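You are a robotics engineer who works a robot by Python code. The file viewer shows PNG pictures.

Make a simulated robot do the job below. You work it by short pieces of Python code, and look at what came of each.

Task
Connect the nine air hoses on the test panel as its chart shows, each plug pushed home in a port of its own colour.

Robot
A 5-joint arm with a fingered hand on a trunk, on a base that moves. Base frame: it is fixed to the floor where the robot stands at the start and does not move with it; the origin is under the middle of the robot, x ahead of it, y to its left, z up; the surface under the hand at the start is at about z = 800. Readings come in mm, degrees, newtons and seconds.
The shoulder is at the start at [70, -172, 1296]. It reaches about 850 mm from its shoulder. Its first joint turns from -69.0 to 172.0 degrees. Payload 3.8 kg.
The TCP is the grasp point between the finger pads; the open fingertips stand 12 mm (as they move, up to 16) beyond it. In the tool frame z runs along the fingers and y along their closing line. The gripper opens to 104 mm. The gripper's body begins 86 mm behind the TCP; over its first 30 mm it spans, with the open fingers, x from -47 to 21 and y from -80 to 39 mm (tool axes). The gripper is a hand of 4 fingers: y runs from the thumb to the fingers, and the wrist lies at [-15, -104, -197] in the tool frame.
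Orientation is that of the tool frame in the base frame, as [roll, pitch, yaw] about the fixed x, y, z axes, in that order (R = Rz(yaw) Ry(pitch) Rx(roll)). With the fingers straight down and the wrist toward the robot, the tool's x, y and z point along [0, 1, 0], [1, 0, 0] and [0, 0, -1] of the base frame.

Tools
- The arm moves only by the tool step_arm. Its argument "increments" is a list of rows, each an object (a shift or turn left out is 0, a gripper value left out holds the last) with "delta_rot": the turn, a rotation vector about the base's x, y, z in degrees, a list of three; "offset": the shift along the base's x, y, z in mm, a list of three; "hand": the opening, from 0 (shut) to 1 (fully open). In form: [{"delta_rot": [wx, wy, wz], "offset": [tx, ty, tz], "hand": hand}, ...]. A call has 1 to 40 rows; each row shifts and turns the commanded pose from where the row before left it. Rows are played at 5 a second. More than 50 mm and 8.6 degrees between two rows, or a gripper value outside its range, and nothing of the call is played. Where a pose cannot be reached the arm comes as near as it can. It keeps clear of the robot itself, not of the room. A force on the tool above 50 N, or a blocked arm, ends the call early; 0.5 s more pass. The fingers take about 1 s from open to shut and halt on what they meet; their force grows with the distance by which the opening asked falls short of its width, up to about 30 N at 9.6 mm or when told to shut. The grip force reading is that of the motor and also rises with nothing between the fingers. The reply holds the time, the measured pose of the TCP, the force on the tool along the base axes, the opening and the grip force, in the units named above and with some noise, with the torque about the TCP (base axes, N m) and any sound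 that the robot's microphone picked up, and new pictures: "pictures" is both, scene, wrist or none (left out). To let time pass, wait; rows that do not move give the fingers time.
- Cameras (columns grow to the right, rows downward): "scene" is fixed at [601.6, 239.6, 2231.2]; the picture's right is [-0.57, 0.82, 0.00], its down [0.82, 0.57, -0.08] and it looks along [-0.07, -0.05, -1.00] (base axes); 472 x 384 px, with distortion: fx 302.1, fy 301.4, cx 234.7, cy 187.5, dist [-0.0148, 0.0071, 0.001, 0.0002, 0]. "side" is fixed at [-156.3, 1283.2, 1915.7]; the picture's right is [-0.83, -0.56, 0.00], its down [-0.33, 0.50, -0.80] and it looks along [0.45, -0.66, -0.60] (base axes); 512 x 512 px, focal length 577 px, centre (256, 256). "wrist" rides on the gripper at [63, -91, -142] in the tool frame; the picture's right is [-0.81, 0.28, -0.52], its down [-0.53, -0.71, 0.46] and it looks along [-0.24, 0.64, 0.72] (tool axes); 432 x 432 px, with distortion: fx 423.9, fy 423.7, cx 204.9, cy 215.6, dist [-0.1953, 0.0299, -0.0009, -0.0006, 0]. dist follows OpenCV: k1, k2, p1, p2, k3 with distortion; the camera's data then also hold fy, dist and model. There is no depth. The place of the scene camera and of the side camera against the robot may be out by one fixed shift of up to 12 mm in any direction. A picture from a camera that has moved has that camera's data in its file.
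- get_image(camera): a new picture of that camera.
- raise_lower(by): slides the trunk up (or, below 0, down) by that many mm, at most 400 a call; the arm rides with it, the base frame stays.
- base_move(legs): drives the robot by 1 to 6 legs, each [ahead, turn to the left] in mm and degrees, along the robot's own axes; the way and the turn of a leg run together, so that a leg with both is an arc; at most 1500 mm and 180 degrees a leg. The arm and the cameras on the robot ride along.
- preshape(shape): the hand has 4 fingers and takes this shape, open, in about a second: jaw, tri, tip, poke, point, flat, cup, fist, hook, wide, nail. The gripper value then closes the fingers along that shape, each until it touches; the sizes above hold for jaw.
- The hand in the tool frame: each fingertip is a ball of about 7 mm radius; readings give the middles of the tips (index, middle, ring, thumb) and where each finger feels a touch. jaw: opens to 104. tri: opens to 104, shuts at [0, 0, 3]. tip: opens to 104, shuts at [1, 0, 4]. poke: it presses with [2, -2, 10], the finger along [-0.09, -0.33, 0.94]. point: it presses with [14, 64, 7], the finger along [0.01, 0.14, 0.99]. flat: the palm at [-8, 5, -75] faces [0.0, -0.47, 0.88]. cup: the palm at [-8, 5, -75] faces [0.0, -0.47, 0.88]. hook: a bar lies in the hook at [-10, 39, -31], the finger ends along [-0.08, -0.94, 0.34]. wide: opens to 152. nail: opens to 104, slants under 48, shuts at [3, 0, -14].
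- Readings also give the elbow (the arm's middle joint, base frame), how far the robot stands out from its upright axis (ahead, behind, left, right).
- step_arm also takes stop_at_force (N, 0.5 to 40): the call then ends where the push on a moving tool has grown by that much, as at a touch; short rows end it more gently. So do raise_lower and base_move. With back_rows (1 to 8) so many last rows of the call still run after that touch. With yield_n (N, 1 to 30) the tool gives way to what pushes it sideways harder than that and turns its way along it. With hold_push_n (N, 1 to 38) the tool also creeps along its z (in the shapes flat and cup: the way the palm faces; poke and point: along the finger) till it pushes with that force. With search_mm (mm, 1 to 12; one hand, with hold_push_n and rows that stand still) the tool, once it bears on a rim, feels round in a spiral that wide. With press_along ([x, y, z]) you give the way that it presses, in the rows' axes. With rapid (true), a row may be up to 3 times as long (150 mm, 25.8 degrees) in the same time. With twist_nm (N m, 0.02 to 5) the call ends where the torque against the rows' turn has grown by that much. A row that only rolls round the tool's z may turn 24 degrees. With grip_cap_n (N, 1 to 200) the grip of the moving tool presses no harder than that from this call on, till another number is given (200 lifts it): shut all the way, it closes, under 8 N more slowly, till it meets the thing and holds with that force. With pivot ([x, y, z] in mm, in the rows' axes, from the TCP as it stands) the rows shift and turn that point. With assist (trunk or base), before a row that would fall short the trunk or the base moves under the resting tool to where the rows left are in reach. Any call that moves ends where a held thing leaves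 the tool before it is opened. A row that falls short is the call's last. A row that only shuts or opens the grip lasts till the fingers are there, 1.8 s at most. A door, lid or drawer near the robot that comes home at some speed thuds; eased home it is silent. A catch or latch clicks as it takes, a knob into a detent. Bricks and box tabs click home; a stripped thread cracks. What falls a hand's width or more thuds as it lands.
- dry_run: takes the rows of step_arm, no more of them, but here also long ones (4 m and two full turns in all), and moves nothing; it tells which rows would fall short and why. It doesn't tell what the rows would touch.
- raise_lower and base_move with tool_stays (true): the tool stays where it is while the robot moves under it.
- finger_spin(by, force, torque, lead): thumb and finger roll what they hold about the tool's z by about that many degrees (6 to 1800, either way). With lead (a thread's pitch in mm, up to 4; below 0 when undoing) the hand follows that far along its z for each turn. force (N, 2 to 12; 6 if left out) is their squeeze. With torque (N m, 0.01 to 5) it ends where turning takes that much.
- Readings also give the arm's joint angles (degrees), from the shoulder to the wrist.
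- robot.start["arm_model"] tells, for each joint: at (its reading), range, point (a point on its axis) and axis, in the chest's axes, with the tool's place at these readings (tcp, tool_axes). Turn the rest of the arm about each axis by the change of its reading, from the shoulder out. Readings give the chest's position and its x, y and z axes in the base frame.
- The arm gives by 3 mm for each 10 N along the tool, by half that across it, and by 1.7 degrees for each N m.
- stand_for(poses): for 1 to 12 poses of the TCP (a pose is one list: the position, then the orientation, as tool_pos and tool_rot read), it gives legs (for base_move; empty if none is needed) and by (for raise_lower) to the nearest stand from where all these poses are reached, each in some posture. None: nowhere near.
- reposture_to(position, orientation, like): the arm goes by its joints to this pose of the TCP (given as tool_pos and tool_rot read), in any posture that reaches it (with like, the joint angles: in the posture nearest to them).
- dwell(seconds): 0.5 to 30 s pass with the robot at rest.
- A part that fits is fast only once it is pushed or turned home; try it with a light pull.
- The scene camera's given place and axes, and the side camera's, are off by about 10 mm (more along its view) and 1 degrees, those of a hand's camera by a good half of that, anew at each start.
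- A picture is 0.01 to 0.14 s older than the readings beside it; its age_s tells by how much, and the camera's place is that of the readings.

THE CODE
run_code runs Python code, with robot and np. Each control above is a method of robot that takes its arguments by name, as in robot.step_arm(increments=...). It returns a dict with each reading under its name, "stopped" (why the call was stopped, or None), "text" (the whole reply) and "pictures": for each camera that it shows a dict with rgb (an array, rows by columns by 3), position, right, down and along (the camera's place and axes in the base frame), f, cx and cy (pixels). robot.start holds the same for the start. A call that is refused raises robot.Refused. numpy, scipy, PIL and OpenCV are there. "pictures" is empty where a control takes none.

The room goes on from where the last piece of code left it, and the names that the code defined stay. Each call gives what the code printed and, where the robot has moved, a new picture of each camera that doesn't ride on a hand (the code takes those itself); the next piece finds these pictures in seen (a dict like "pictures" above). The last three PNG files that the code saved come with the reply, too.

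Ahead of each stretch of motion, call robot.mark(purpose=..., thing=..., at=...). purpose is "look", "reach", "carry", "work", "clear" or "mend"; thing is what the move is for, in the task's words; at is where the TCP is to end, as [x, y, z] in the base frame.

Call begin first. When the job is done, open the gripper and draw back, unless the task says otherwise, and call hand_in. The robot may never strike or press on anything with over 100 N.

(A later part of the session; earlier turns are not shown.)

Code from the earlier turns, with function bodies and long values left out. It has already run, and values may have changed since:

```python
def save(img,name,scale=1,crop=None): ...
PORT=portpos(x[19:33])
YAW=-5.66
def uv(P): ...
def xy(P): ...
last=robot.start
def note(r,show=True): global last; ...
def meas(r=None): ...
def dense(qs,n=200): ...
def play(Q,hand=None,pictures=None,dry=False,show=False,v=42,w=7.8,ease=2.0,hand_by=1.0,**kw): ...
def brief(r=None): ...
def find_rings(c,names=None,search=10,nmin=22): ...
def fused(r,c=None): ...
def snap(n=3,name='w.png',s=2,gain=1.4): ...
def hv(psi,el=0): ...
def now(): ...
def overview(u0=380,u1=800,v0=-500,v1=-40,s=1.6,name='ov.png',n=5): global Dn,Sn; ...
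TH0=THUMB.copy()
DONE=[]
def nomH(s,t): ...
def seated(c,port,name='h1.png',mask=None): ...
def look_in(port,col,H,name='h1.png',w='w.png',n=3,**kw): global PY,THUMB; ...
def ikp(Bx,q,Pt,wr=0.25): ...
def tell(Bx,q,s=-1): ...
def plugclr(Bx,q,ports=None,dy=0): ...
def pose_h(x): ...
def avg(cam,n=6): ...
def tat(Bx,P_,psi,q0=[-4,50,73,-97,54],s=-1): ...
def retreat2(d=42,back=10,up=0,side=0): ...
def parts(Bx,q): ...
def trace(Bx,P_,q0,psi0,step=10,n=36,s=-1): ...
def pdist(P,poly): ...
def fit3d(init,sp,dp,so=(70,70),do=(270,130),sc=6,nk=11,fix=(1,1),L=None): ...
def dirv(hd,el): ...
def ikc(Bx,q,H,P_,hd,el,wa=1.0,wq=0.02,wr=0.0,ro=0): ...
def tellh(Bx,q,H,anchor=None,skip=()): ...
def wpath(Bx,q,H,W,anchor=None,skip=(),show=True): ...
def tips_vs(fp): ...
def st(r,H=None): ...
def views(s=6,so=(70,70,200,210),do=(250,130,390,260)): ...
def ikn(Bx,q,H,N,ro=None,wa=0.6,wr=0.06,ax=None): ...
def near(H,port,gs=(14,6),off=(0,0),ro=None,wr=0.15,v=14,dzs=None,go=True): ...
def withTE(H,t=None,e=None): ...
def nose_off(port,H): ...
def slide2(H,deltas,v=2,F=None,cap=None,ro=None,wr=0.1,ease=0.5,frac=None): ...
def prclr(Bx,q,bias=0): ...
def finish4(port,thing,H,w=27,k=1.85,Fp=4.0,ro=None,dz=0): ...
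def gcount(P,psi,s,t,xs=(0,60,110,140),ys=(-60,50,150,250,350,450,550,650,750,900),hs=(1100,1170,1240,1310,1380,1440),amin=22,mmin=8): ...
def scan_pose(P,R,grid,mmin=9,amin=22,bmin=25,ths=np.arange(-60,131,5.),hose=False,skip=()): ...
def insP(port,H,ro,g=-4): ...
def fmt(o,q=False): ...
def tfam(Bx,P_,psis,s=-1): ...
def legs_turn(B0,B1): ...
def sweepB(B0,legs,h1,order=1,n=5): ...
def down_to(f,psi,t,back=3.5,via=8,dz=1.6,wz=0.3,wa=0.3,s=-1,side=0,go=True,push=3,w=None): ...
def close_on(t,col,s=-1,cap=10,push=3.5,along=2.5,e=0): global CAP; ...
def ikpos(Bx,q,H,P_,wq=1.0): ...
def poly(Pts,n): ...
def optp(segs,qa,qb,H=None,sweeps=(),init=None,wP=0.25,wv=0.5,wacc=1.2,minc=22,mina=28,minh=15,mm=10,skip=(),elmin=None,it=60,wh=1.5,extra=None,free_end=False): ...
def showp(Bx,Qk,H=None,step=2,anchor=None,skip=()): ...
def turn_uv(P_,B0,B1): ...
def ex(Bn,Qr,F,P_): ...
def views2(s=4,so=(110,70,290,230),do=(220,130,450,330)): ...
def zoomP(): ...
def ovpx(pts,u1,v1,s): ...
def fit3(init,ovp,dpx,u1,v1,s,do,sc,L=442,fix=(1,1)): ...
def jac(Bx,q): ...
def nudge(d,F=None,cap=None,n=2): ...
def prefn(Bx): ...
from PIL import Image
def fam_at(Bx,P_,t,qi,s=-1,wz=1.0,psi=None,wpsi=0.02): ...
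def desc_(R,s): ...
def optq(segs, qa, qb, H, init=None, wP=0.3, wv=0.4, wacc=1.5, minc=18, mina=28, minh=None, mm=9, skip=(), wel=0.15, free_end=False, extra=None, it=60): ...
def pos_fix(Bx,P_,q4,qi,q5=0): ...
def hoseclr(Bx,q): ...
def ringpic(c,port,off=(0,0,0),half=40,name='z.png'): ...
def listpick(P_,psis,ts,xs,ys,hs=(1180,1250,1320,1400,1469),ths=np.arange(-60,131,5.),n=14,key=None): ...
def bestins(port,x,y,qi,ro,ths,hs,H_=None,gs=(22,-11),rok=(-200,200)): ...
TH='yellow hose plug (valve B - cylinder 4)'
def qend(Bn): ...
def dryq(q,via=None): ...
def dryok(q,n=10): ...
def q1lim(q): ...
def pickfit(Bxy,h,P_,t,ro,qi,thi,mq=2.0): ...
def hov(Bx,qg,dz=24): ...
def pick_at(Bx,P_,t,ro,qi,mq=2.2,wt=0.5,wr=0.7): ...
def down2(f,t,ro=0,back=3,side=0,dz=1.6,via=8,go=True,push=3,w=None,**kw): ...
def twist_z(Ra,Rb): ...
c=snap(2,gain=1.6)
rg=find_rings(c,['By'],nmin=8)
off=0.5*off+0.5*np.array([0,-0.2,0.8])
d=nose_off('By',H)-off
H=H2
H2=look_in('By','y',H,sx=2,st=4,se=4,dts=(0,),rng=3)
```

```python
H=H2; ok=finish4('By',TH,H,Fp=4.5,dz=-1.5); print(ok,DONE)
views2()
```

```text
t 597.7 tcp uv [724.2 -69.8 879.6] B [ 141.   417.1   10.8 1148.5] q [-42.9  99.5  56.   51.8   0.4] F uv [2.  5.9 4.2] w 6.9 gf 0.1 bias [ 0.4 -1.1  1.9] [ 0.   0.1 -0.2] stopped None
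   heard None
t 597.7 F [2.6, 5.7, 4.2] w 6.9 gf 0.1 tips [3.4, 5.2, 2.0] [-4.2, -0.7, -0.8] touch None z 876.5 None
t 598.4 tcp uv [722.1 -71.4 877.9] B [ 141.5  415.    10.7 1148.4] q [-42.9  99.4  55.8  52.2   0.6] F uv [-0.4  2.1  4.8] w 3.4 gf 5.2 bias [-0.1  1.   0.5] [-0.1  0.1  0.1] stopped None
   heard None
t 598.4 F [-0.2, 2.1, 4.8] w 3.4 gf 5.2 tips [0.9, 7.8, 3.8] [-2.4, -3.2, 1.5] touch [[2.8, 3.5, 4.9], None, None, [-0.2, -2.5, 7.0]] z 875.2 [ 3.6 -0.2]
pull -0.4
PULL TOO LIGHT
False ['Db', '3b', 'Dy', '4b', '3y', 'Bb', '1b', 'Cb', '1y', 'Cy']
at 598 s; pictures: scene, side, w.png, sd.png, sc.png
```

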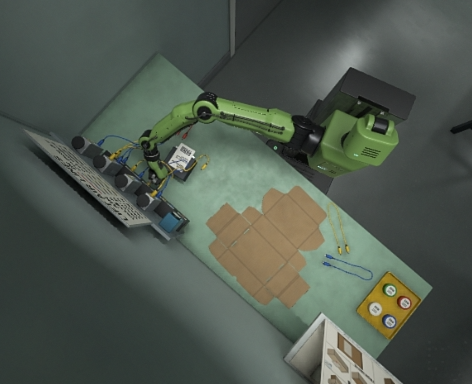

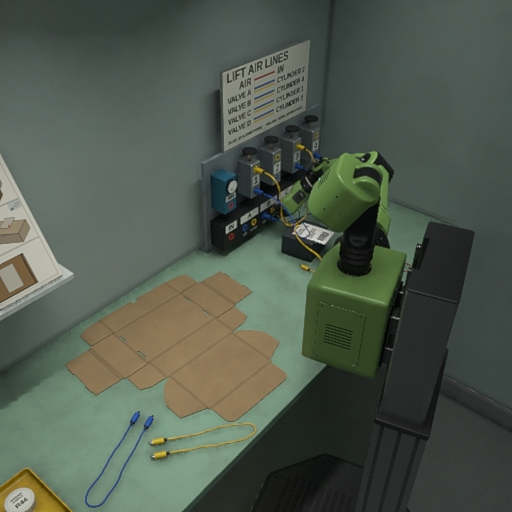

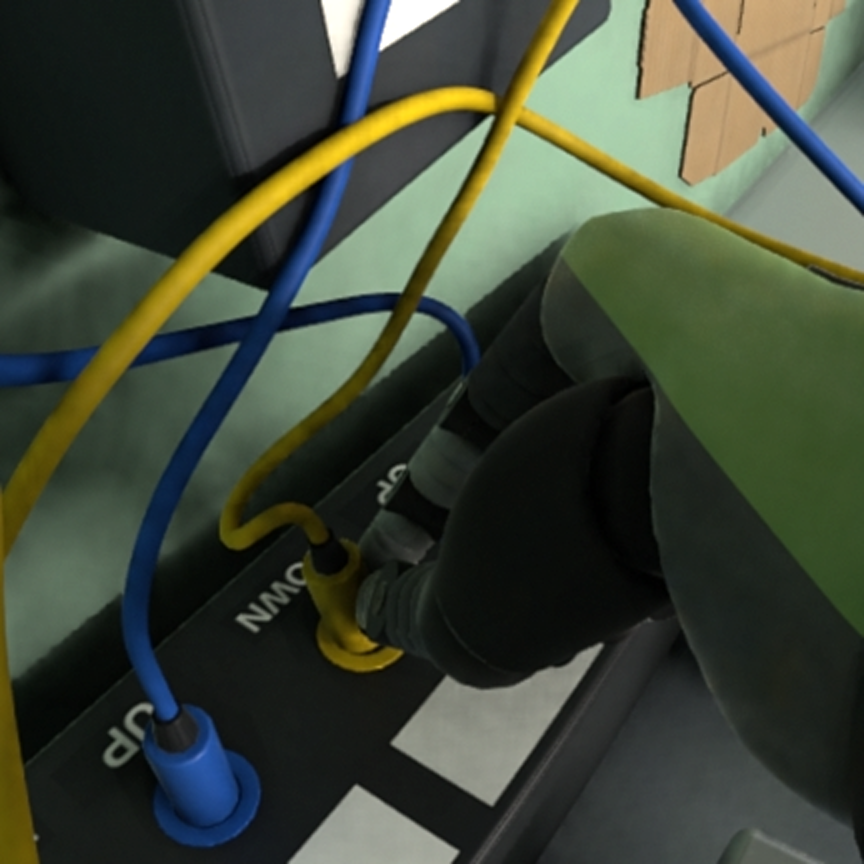

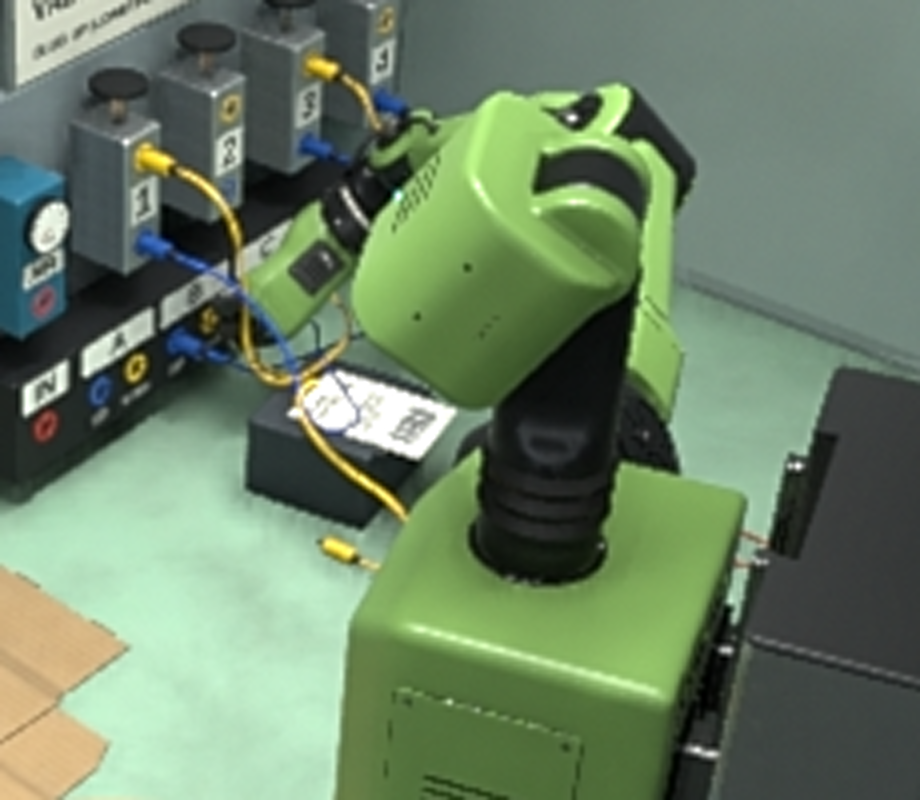

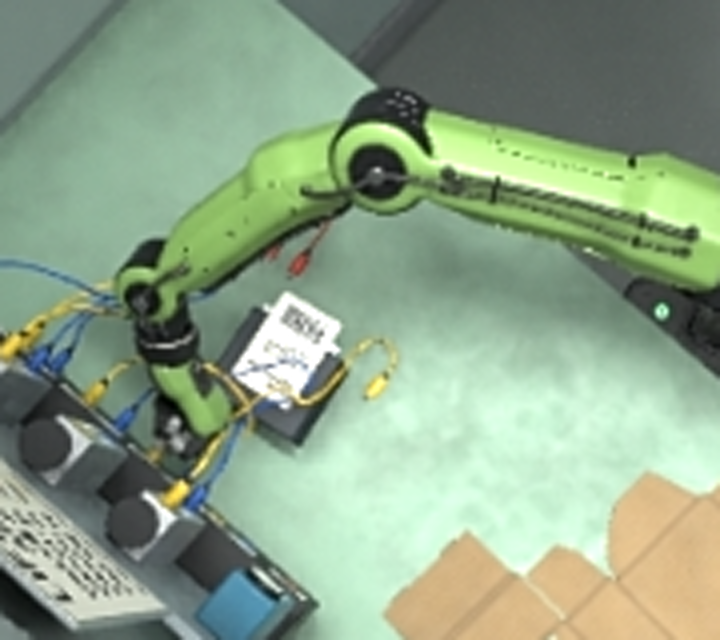

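```python
robot.mark(purpose='mend',thing=TH,at=[float(v) for v in (meas()[0]+[0,0,-5]).round(0)])
r=note(robot.step_arm(increments=[{'hand':22/104},{}],grip_cap_n=200),False); brief(); st(r)
c=snap(4,gain=1.5); seated(c,'By',mask=TH0+[-6,22])
p,R=fused(last)[:2]; T=p+np.array(last['fingertips'])[[0,3]]@R.T; print('tips - port',uv(T-PORT['By']).round(1))
```

```text
t 600.5 tcp uv [723.4 -72.4 878.6] B [ 142.2  416.3   10.7 1149.3] q [-42.9  99.6  55.7  52.4   0.8] F uv [ 0.6 -0.1 -0.5] w 24.5 gf 0.1 bias [-0.4 -2.  -1.1] [ 0.   0.  -0.1] stopped None
t 600.5 F [0.6, -0.2, -0.5] w 24.5 gf 0.1 tips [-0.4, 17.7, 4.2] [0.5, -19.6, 2.1] touch None z 876.5 None
By depth, dv, dz, angles (array([ 9. , -0.9, -0.4,  3.3,  3.2]), array([0.6, 0.3, 0.3, 0.8, 0.8]), 83, 83)
tips - port [[-19.   16.7   0.8]
 [-16.4 -18.3  13.7]]
at 600 s; pictures: scene, side, w.png, h1.png
```

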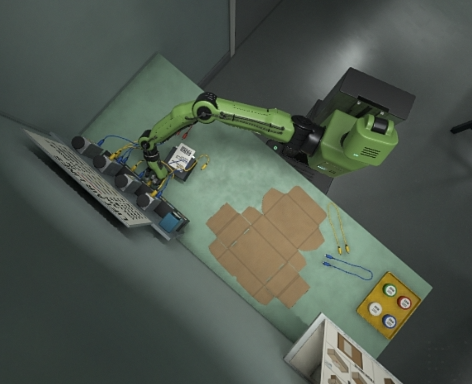

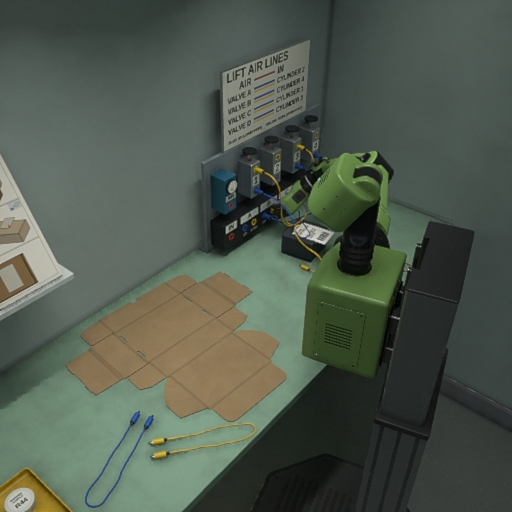

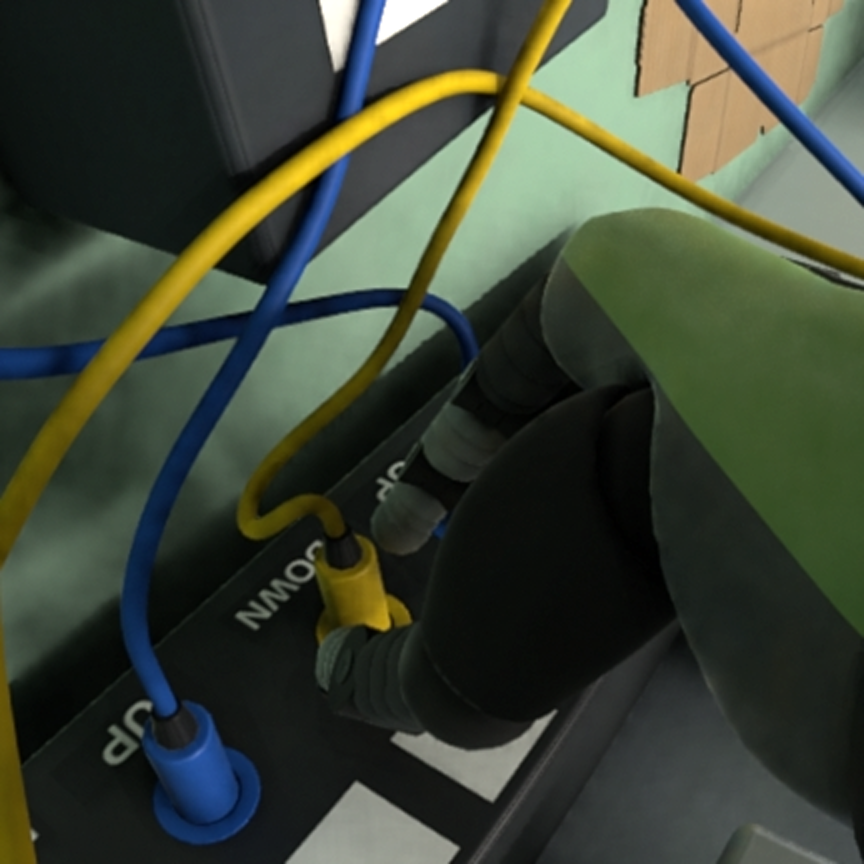

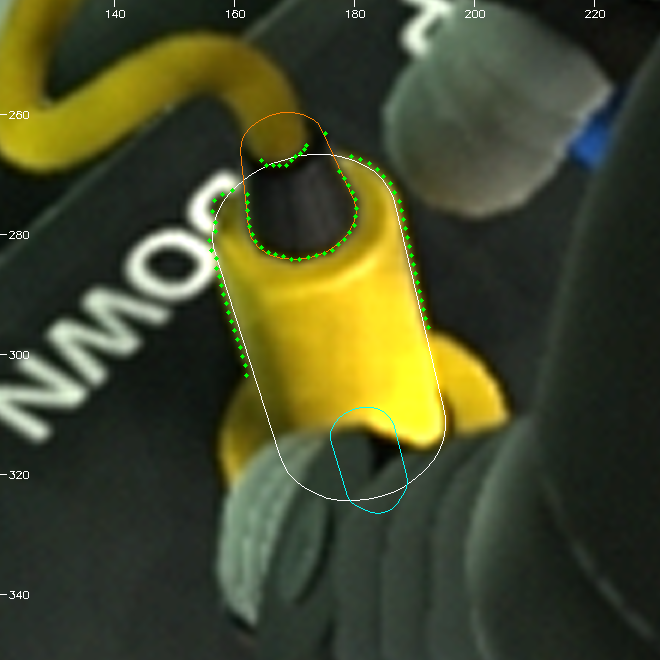

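```python
B,q0,pin,R0,bias=now()
Hs=withTE(nomH(-1,52),52,-6)
q=ikp(B,q0,pin+xy([0,-0.2,-7.6]),wr=0.2); print(tell(B,q),plugclr(B,q))
r=play(dense([q0,q],20),v=10,stop_at_force=5); brief()
p,R=fused(last)[:2]; T=p+np.array(last['fingertips'])[[0,3]]@R.T; print('tips - port',uv(T-PORT['By']).round(1))
r=note(robot.step_arm(increments=[{'hand':0.0},{}],grip_cap_n=16),False); st(r); brief()
H2=look_in('By','y',Hs,sx=3,st=4,se=5,dts=(0,),rng=3)
```

```text
[726. -71. 870.] q [-43.  99.  57.  50.   0.] hd/t/roll [  1.6  49.9 -20. ] {'manifold_hand': 24, 'printer_hand': 19, 'cyl2_hand': 56} [6, 106, -4] {'Bb': 5.3, 'Cb': 24.2, 'face': 7.8}
t 601.2 tcp uv [721.3 -73.3 869.3] B [ 142.   416.5   10.7 1149.7] q [-43.5  99.   57.1  49.6   0.2] F uv [-0.3 -0.  -0.1] w 24.5 gf 0.0 bias [-0.4 -1.7  0.3] [-0.   0.   0.1] stopped None
tips - port [[-20.9  15.5  -9.2]
 [-18.8 -19.3   4.3]]
t 602.9 F [-1.9, -3.2, 0.3] w 7.9 gf 0.1 tips [2.1, 2.3, 1.2] [-1.1, -8.6, 0.7] touch None z 863.6 None
t 602.9 tcp uv [721.  -74.4 865.8] B [ 140.8  414.9   10.7 1149. ] q [-43.6  98.9  57.2  49.4   0.2] F uv [-1.6 -3.4  0.3] w 7.9 gf 0.1 bias [ 1.5 -0.5 -1. ] [ 0.1 -0.  -0.1] stopped None
in-hand fit failed
rings {}
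at 603 s; pictures: scene, side, w.png
```

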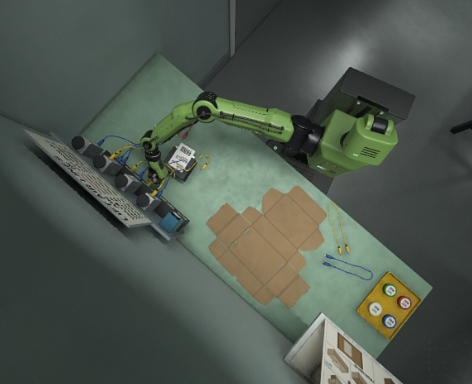

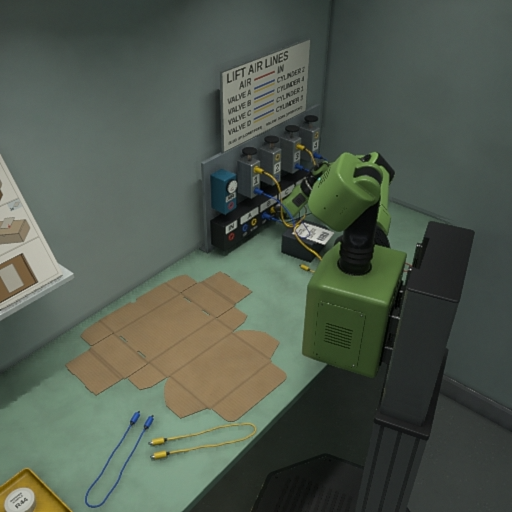

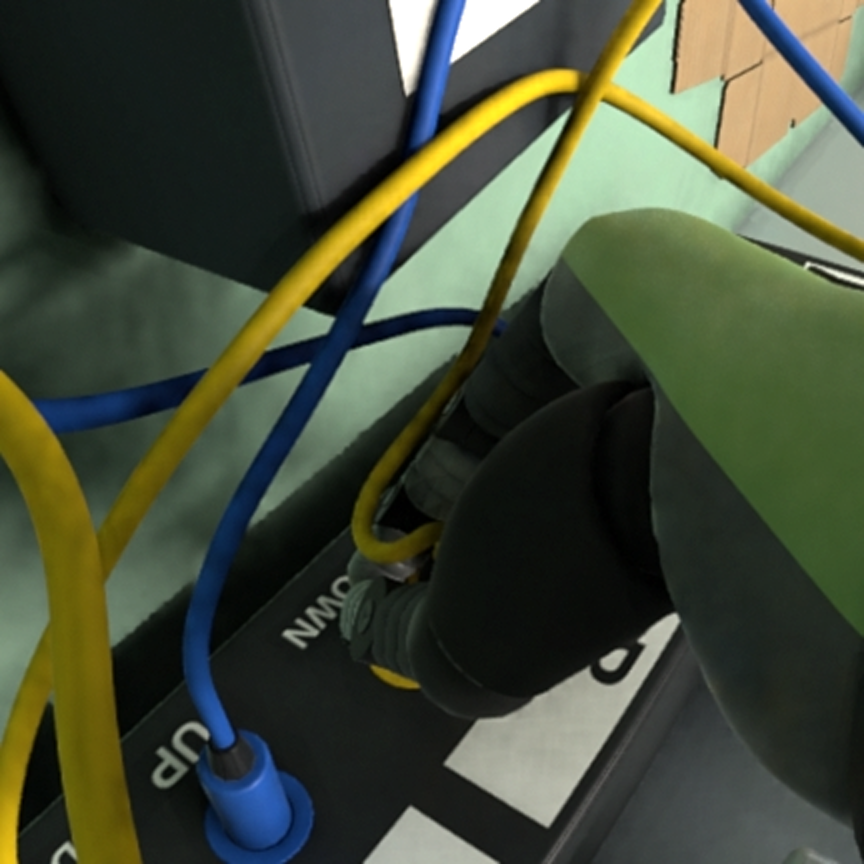

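```python
r=note(robot.step_arm(increments=[{'hand':22/104},{}],grip_cap_n=200),False); brief(); st(r)
c=snap(4,gain=1.5); seated(c,'By',mask=TH0+[-6,22])
p,R=fused(last)[:2]; T=p+np.array(last['fingertips'])[[0,3]]@R.T; print('tips - port',uv(T-PORT['By']).round(1))
```

```text
t 604.2 tcp uv [720.4 -72.5 869. ] B [ 141.   413.9   10.7 1149.6] q [-43.5  99.1  57.2  49.4   0.2] F uv [-0.7 -0.3  0.2] w 24.8 gf 0.1 bias [-1.   1.5 -0.3] [ 0.   0.1 -0.1] stopped None
t 604.2 F [-0.7, -0.2, 0.2] w 24.8 gf 0.1 tips [-0.7, 17.4, 4.3] [0.1, -19.4, 3.0] touch None z 866.6 None
By depth, dv, dz, angles (array([ 7.7,  0.5,  0.9, -1.8, -4.5]), array([0.7, 0.4, 0.4, 0.9, 0.9]), 63, 63)
tips - port [[-21.1  15.1  -9.1]
 [-18.5 -19.3   3.9]]
at 604 s; pictures: scene, side, w.png, h1.png
```

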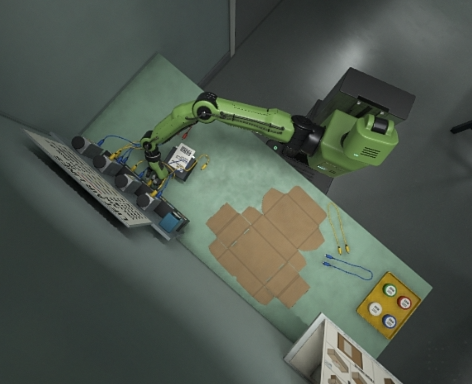

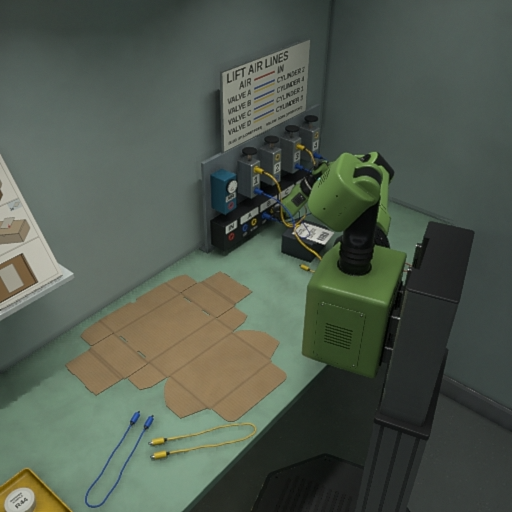

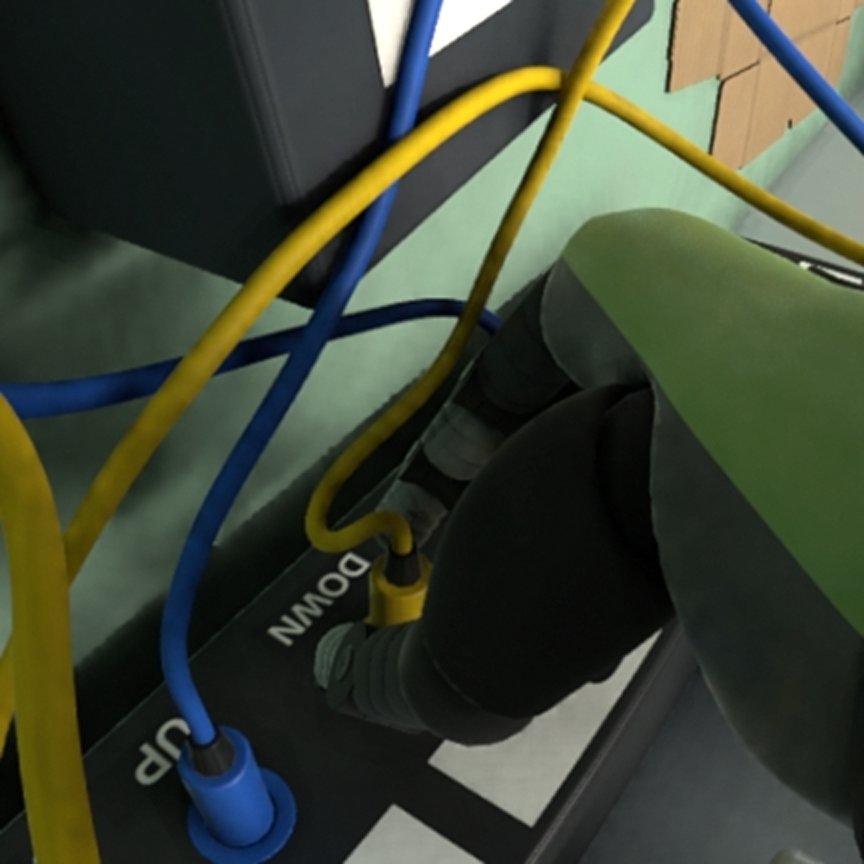

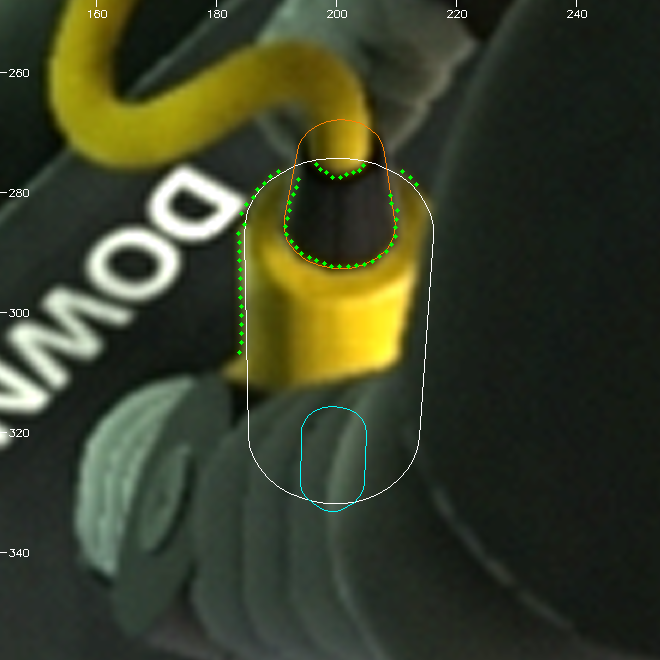

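```python
fs=seated(c,'By',mask=TH0+[-6,22]); x=fs['x']; Xw=PORT['By']+xy([x[0]-21.3,x[1],x[2]]); aw=hv(YAW+x[3],x[4])
p,R=fused(last)[:2]; Xt=R.T@(Xw-p); at=R.T@aw; print(Xt.round(1),at.round(2))
# where the plug would be when square in the port
Xs=PORT['By']+xy([x[0]-21.3,x[1]*0.5,x[2]*0.5+0.6]); want=Xs-hv(YAW)*5.5
out=R@np.array([np.sin(np.radians(51)),0,np.cos(np.radians(51))]); want=want-out*0.5
dlt=want-(p+R@np.array([0.3,0,3.3])); print('shift',uv(dlt).round(1))
B,q0,pin,R0,bias=now(); q=ikp(B,q0,pin+dlt,wr=0.2)
r=play(dense([q0,q],20),v=8); brief()
c=snap(4,gain=1.5); fs=seated(c,'By',mask=TH0+[-6,22]); x=fs['x']; Xw=PORT['By']+xy([x[0]-21.3,x[1],x[2]]); aw=hv(YAW+x[3],x[4])
p,R=fused(last)[:2]; Xt=R.T@(Xw-p); at=R.T@aw; d=Xt-np.array([0.3,0,3.3]); o=np.cross([0,1,0],at); o*=np.sign(o[0]); print('along %.1f outward %.1f across %.1f'%(d@at,d@o,(d-at*(d@at))[1]))
```

```text
By depth, dv, dz, angles (array([ 7.7,  0.5,  0.9, -1.8, -4.5]), array([0.7, 0.4, 0.4, 0.9, 0.9]), 63, 63)
[-7.5 -0.4  6. ] [-0.54 -0.11  0.83]
shift [1.4 1.8 4.7]
t 605.0 tcp uv [725.  -70.3 872.5] B [ 141.   413.9   10.7 1149.6] q [-42.9  99.1  57.   50.3   0.1] F uv [0.2 0.4 0.6] w 24.6 gf 0.1 bias [ 2.2  1.  -1.4] [-0.  -0.1 -0.1] stopped None
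By depth, dv, dz, angles (array([ 8.9,  0.7,  1.2, -2.2, -3.3]), array([0.7, 0.4, 0.3, 0.9, 0.5]), 81, 81)
along 4.5 outward -0.7 across -0.3
at 605 s; pictures: scene, side, w.png, h1.png
```

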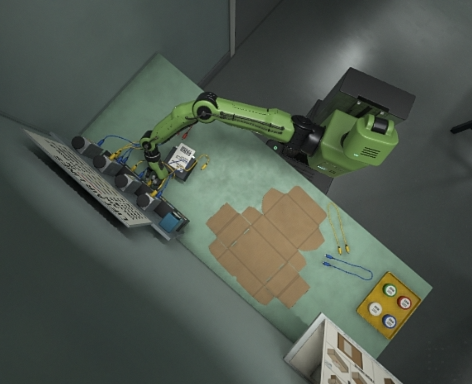

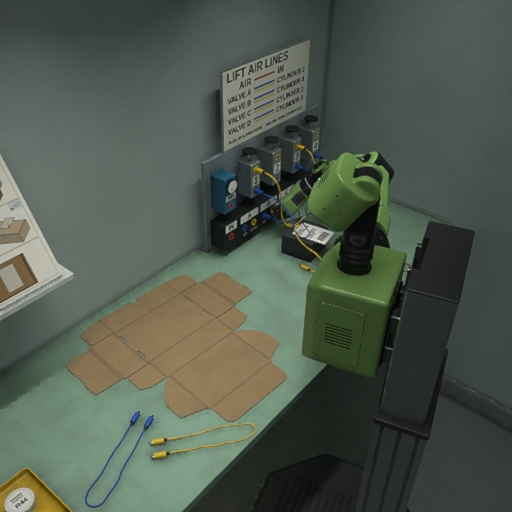

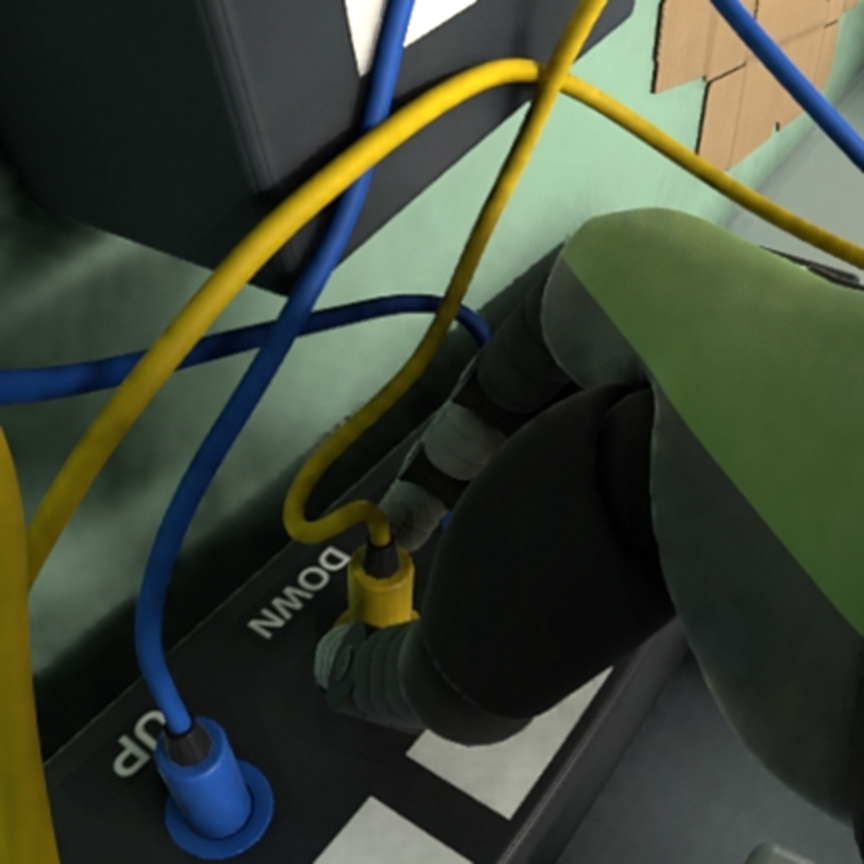

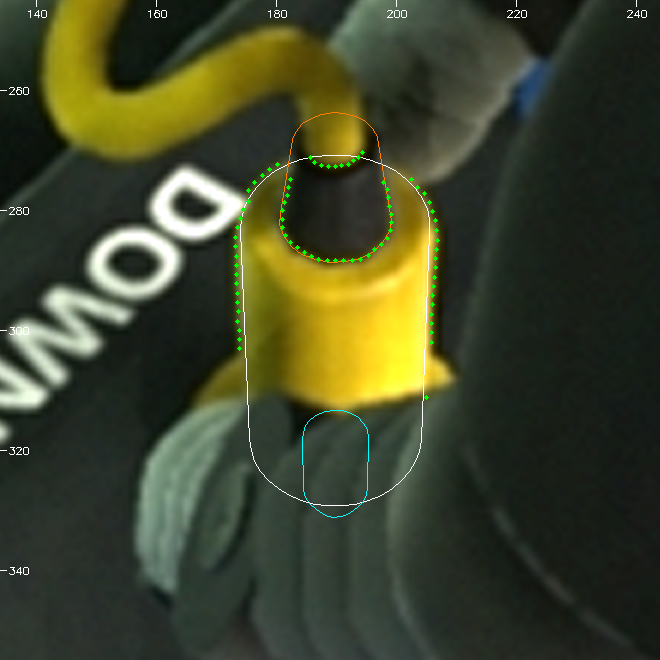

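```python
robot.mark(purpose='work',thing=TH,at=[float(v) for v in meas()[0].round(0)])
r=note(robot.step_arm(increments=[{'hand':0.0},{}],grip_cap_n=14),False); st(r); brief()
Hs=dict(s=-1,X=Xt,a=at,t=np.degrees(np.arctan2(at[2],-at[0])),e=np.degrees(np.arcsin(at[1])))
if last['gripper_width']>5 and last.get('touch'):
    r=slide2(Hs,[(7,0,1.6)],v=4,F=14,cap=22,wr=0.1,frac=(0,))
    H2=look_in('By','y',Hs,sx=3,st=4,se=5,dts=(0,),rng=3)
```

```text
t 606.9 F [1.3, -2.0, -0.1] w 11.5 gf 13.9 tips [0.8, 10.4, 3.4] [0.0, -11.5, 2.8] touch [[1.4, 7.2, 2.5], None, None, [-0.2, -6.7, 2.7]] z 871.2 None
t 606.9 tcp uv [723.2 -72.2 873.5] B [ 141.2  413.5   10.7 1149.6] q [-42.9  99.1  56.9  50.2   0.1] F uv [ 1.5 -1.9 -0.1] w 11.5 gf 13.9 bias [-0.2  0.8 -0.6] [ 0.1 -0.1  0. ] stopped None
t 607.8 tcp uv [726.2 -72.6 875.3] B [ 139.   416.2   10.6 1149.4] q [-44.2 100.6  57.4  48.6   0.4] F uv [-12.4   0.1   1.5] w 10.7 gf 21.5 bias [ 1.4 -2.3  2.3] [ 0.  -0.1  0. ] stopped None
   heard None
t 607.8 F [-12.3, 1.3, 1.5] w 10.7 gf 21.5 tips [2.2, 10.7, 2.9] [3.1, -11.4, 2.1] touch [[1.5, 7.9, 3.1], None, None, [2.1, -6.3, 2.7]] z 872.1 [-0.5  1.2]
in hand [-0.26  0.6   5.77 57.04 -7.57] sd [0.38 0.53 0.92 0.5  1.26] 64 65 0.39
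rings {}
plug centre from the tips middle: along 4.2, outward -0.7; tips apart 22.1 w 10.7 gf 21.5 [[1.5, 7.9, 3.1], None, None, [2.1, -6.3, 2.7]]
   e from the tips -3.0
nose-port uv [ 7.7 -0.8 -0.6] axis off deg [-2.3 -4.3]
at 608 s; pictures: scene, side, w.png, h1.png
```

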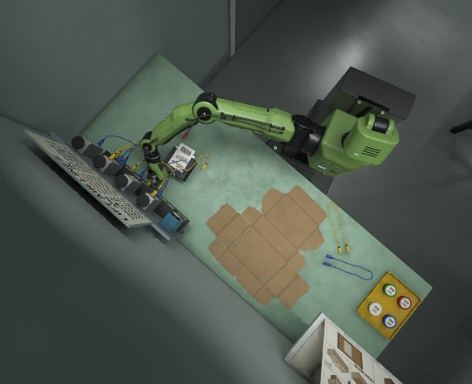

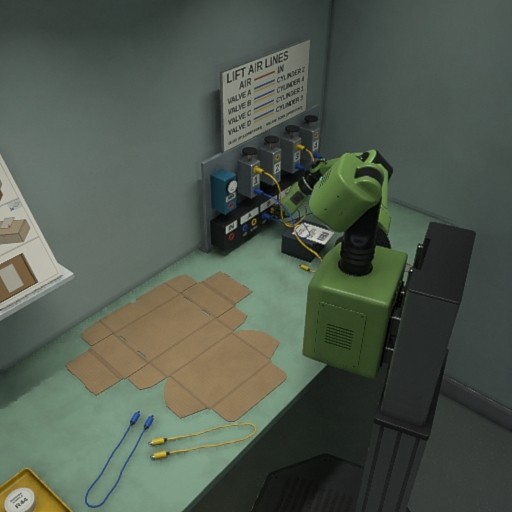

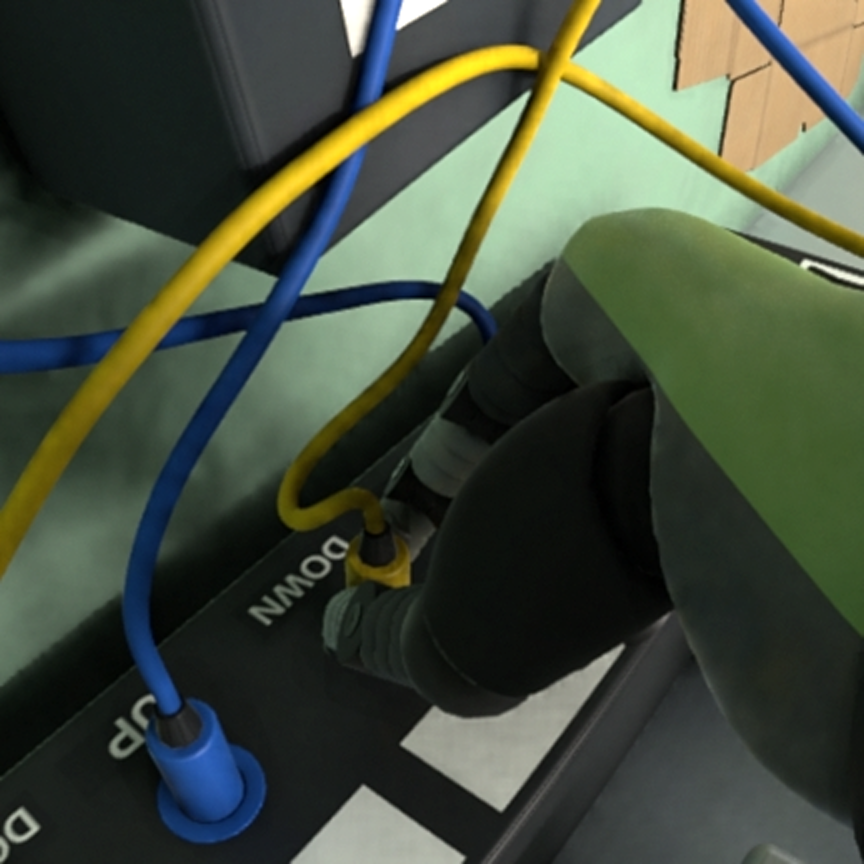

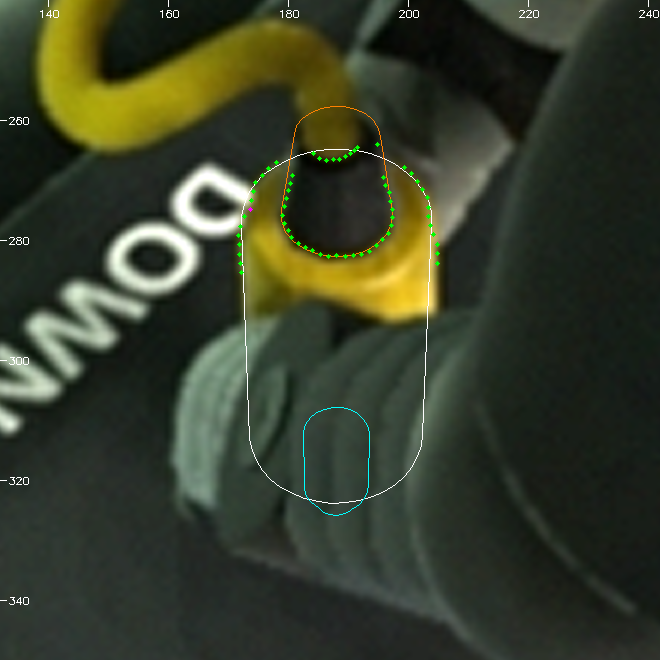

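```python
H=H2; ok=finish4('By',TH,H,Fp=4.8,dz=-2.6); print(ok,DONE)
```

```text
t 608.9 tcp uv [724.  -72.  873.9] B [ 142.6  415.1   10.8 1150.1] q [-43.1  99.2  56.5  50.9  -0.1] F uv [ 7.5 -3.   0.8] w 9.7 gf 21.6 bias [-0.2 -0.7 -1.1] [ 0.1  0.1 -0.2] stopped None
   heard None
t 608.9 F [7.2, -3.7, 0.8] w 9.7 gf 21.6 tips [2.2, 11.4, 4.3] [0.4, -10.8, 2.8] touch [[2.3, 7.6, 3.7], None, None, [0.7, -6.6, 2.7]] z 871.8 [-0.   0.3]
pull 7.5
By depth, dv, dz, angles (array([ 8.3,  0.7,  0.9, -0.9, -3.4]), array([0.7, 0.4, 0.3, 0.9, 0.6]), 79, 80)
True ['Db', '3b', 'Dy', '4b', '3y', 'Bb', '1b', 'Cb', '1y', 'Cy', 'By']
at 611 s; pictures: scene, side, w.png, h1.png
```

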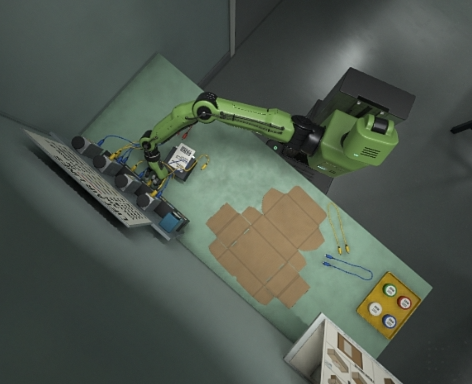

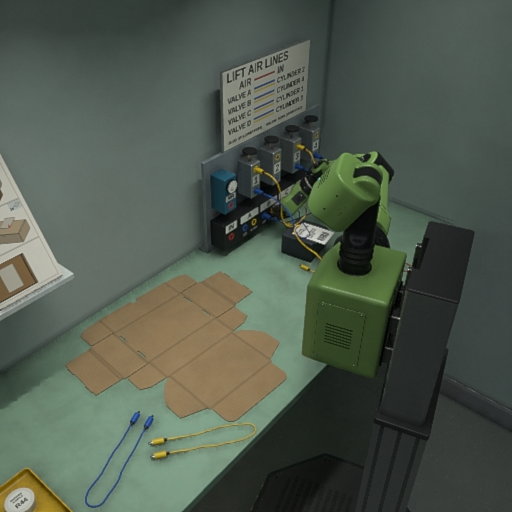

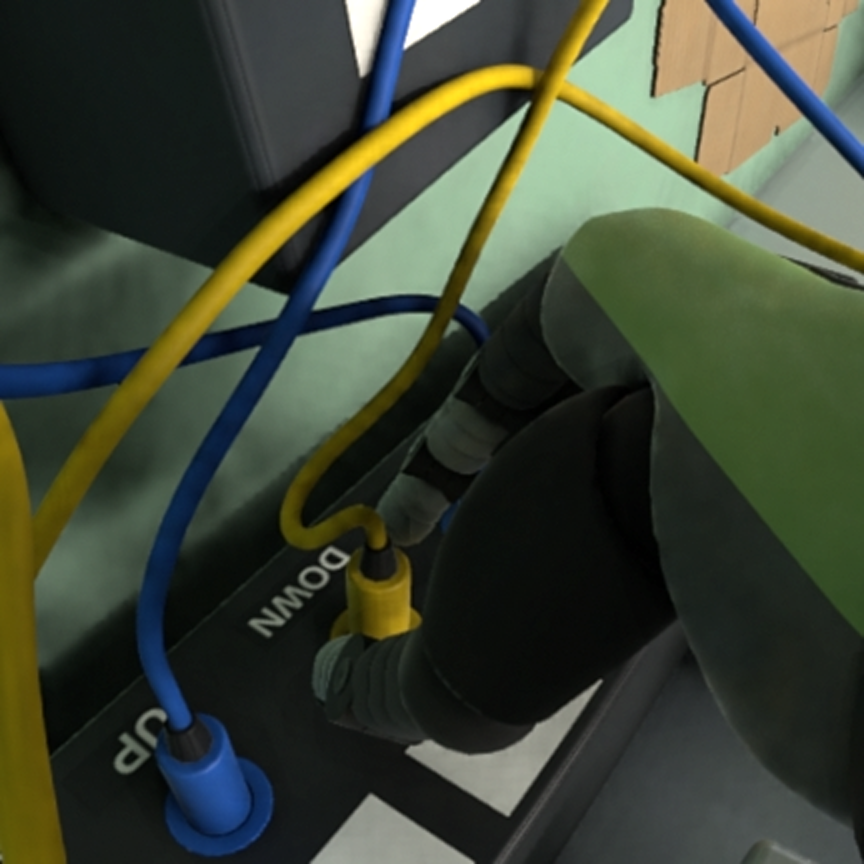

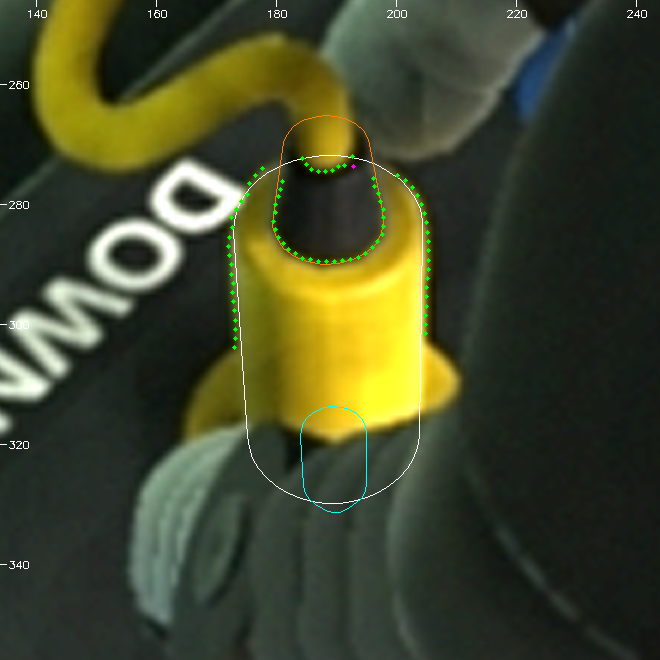

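```python
overview(400,700,-120,200,3)
save(np.array(Image.open('ov.png')),'ov2.png')
```

```text
at 611 s; pictures: ov.png, ov2.png
```

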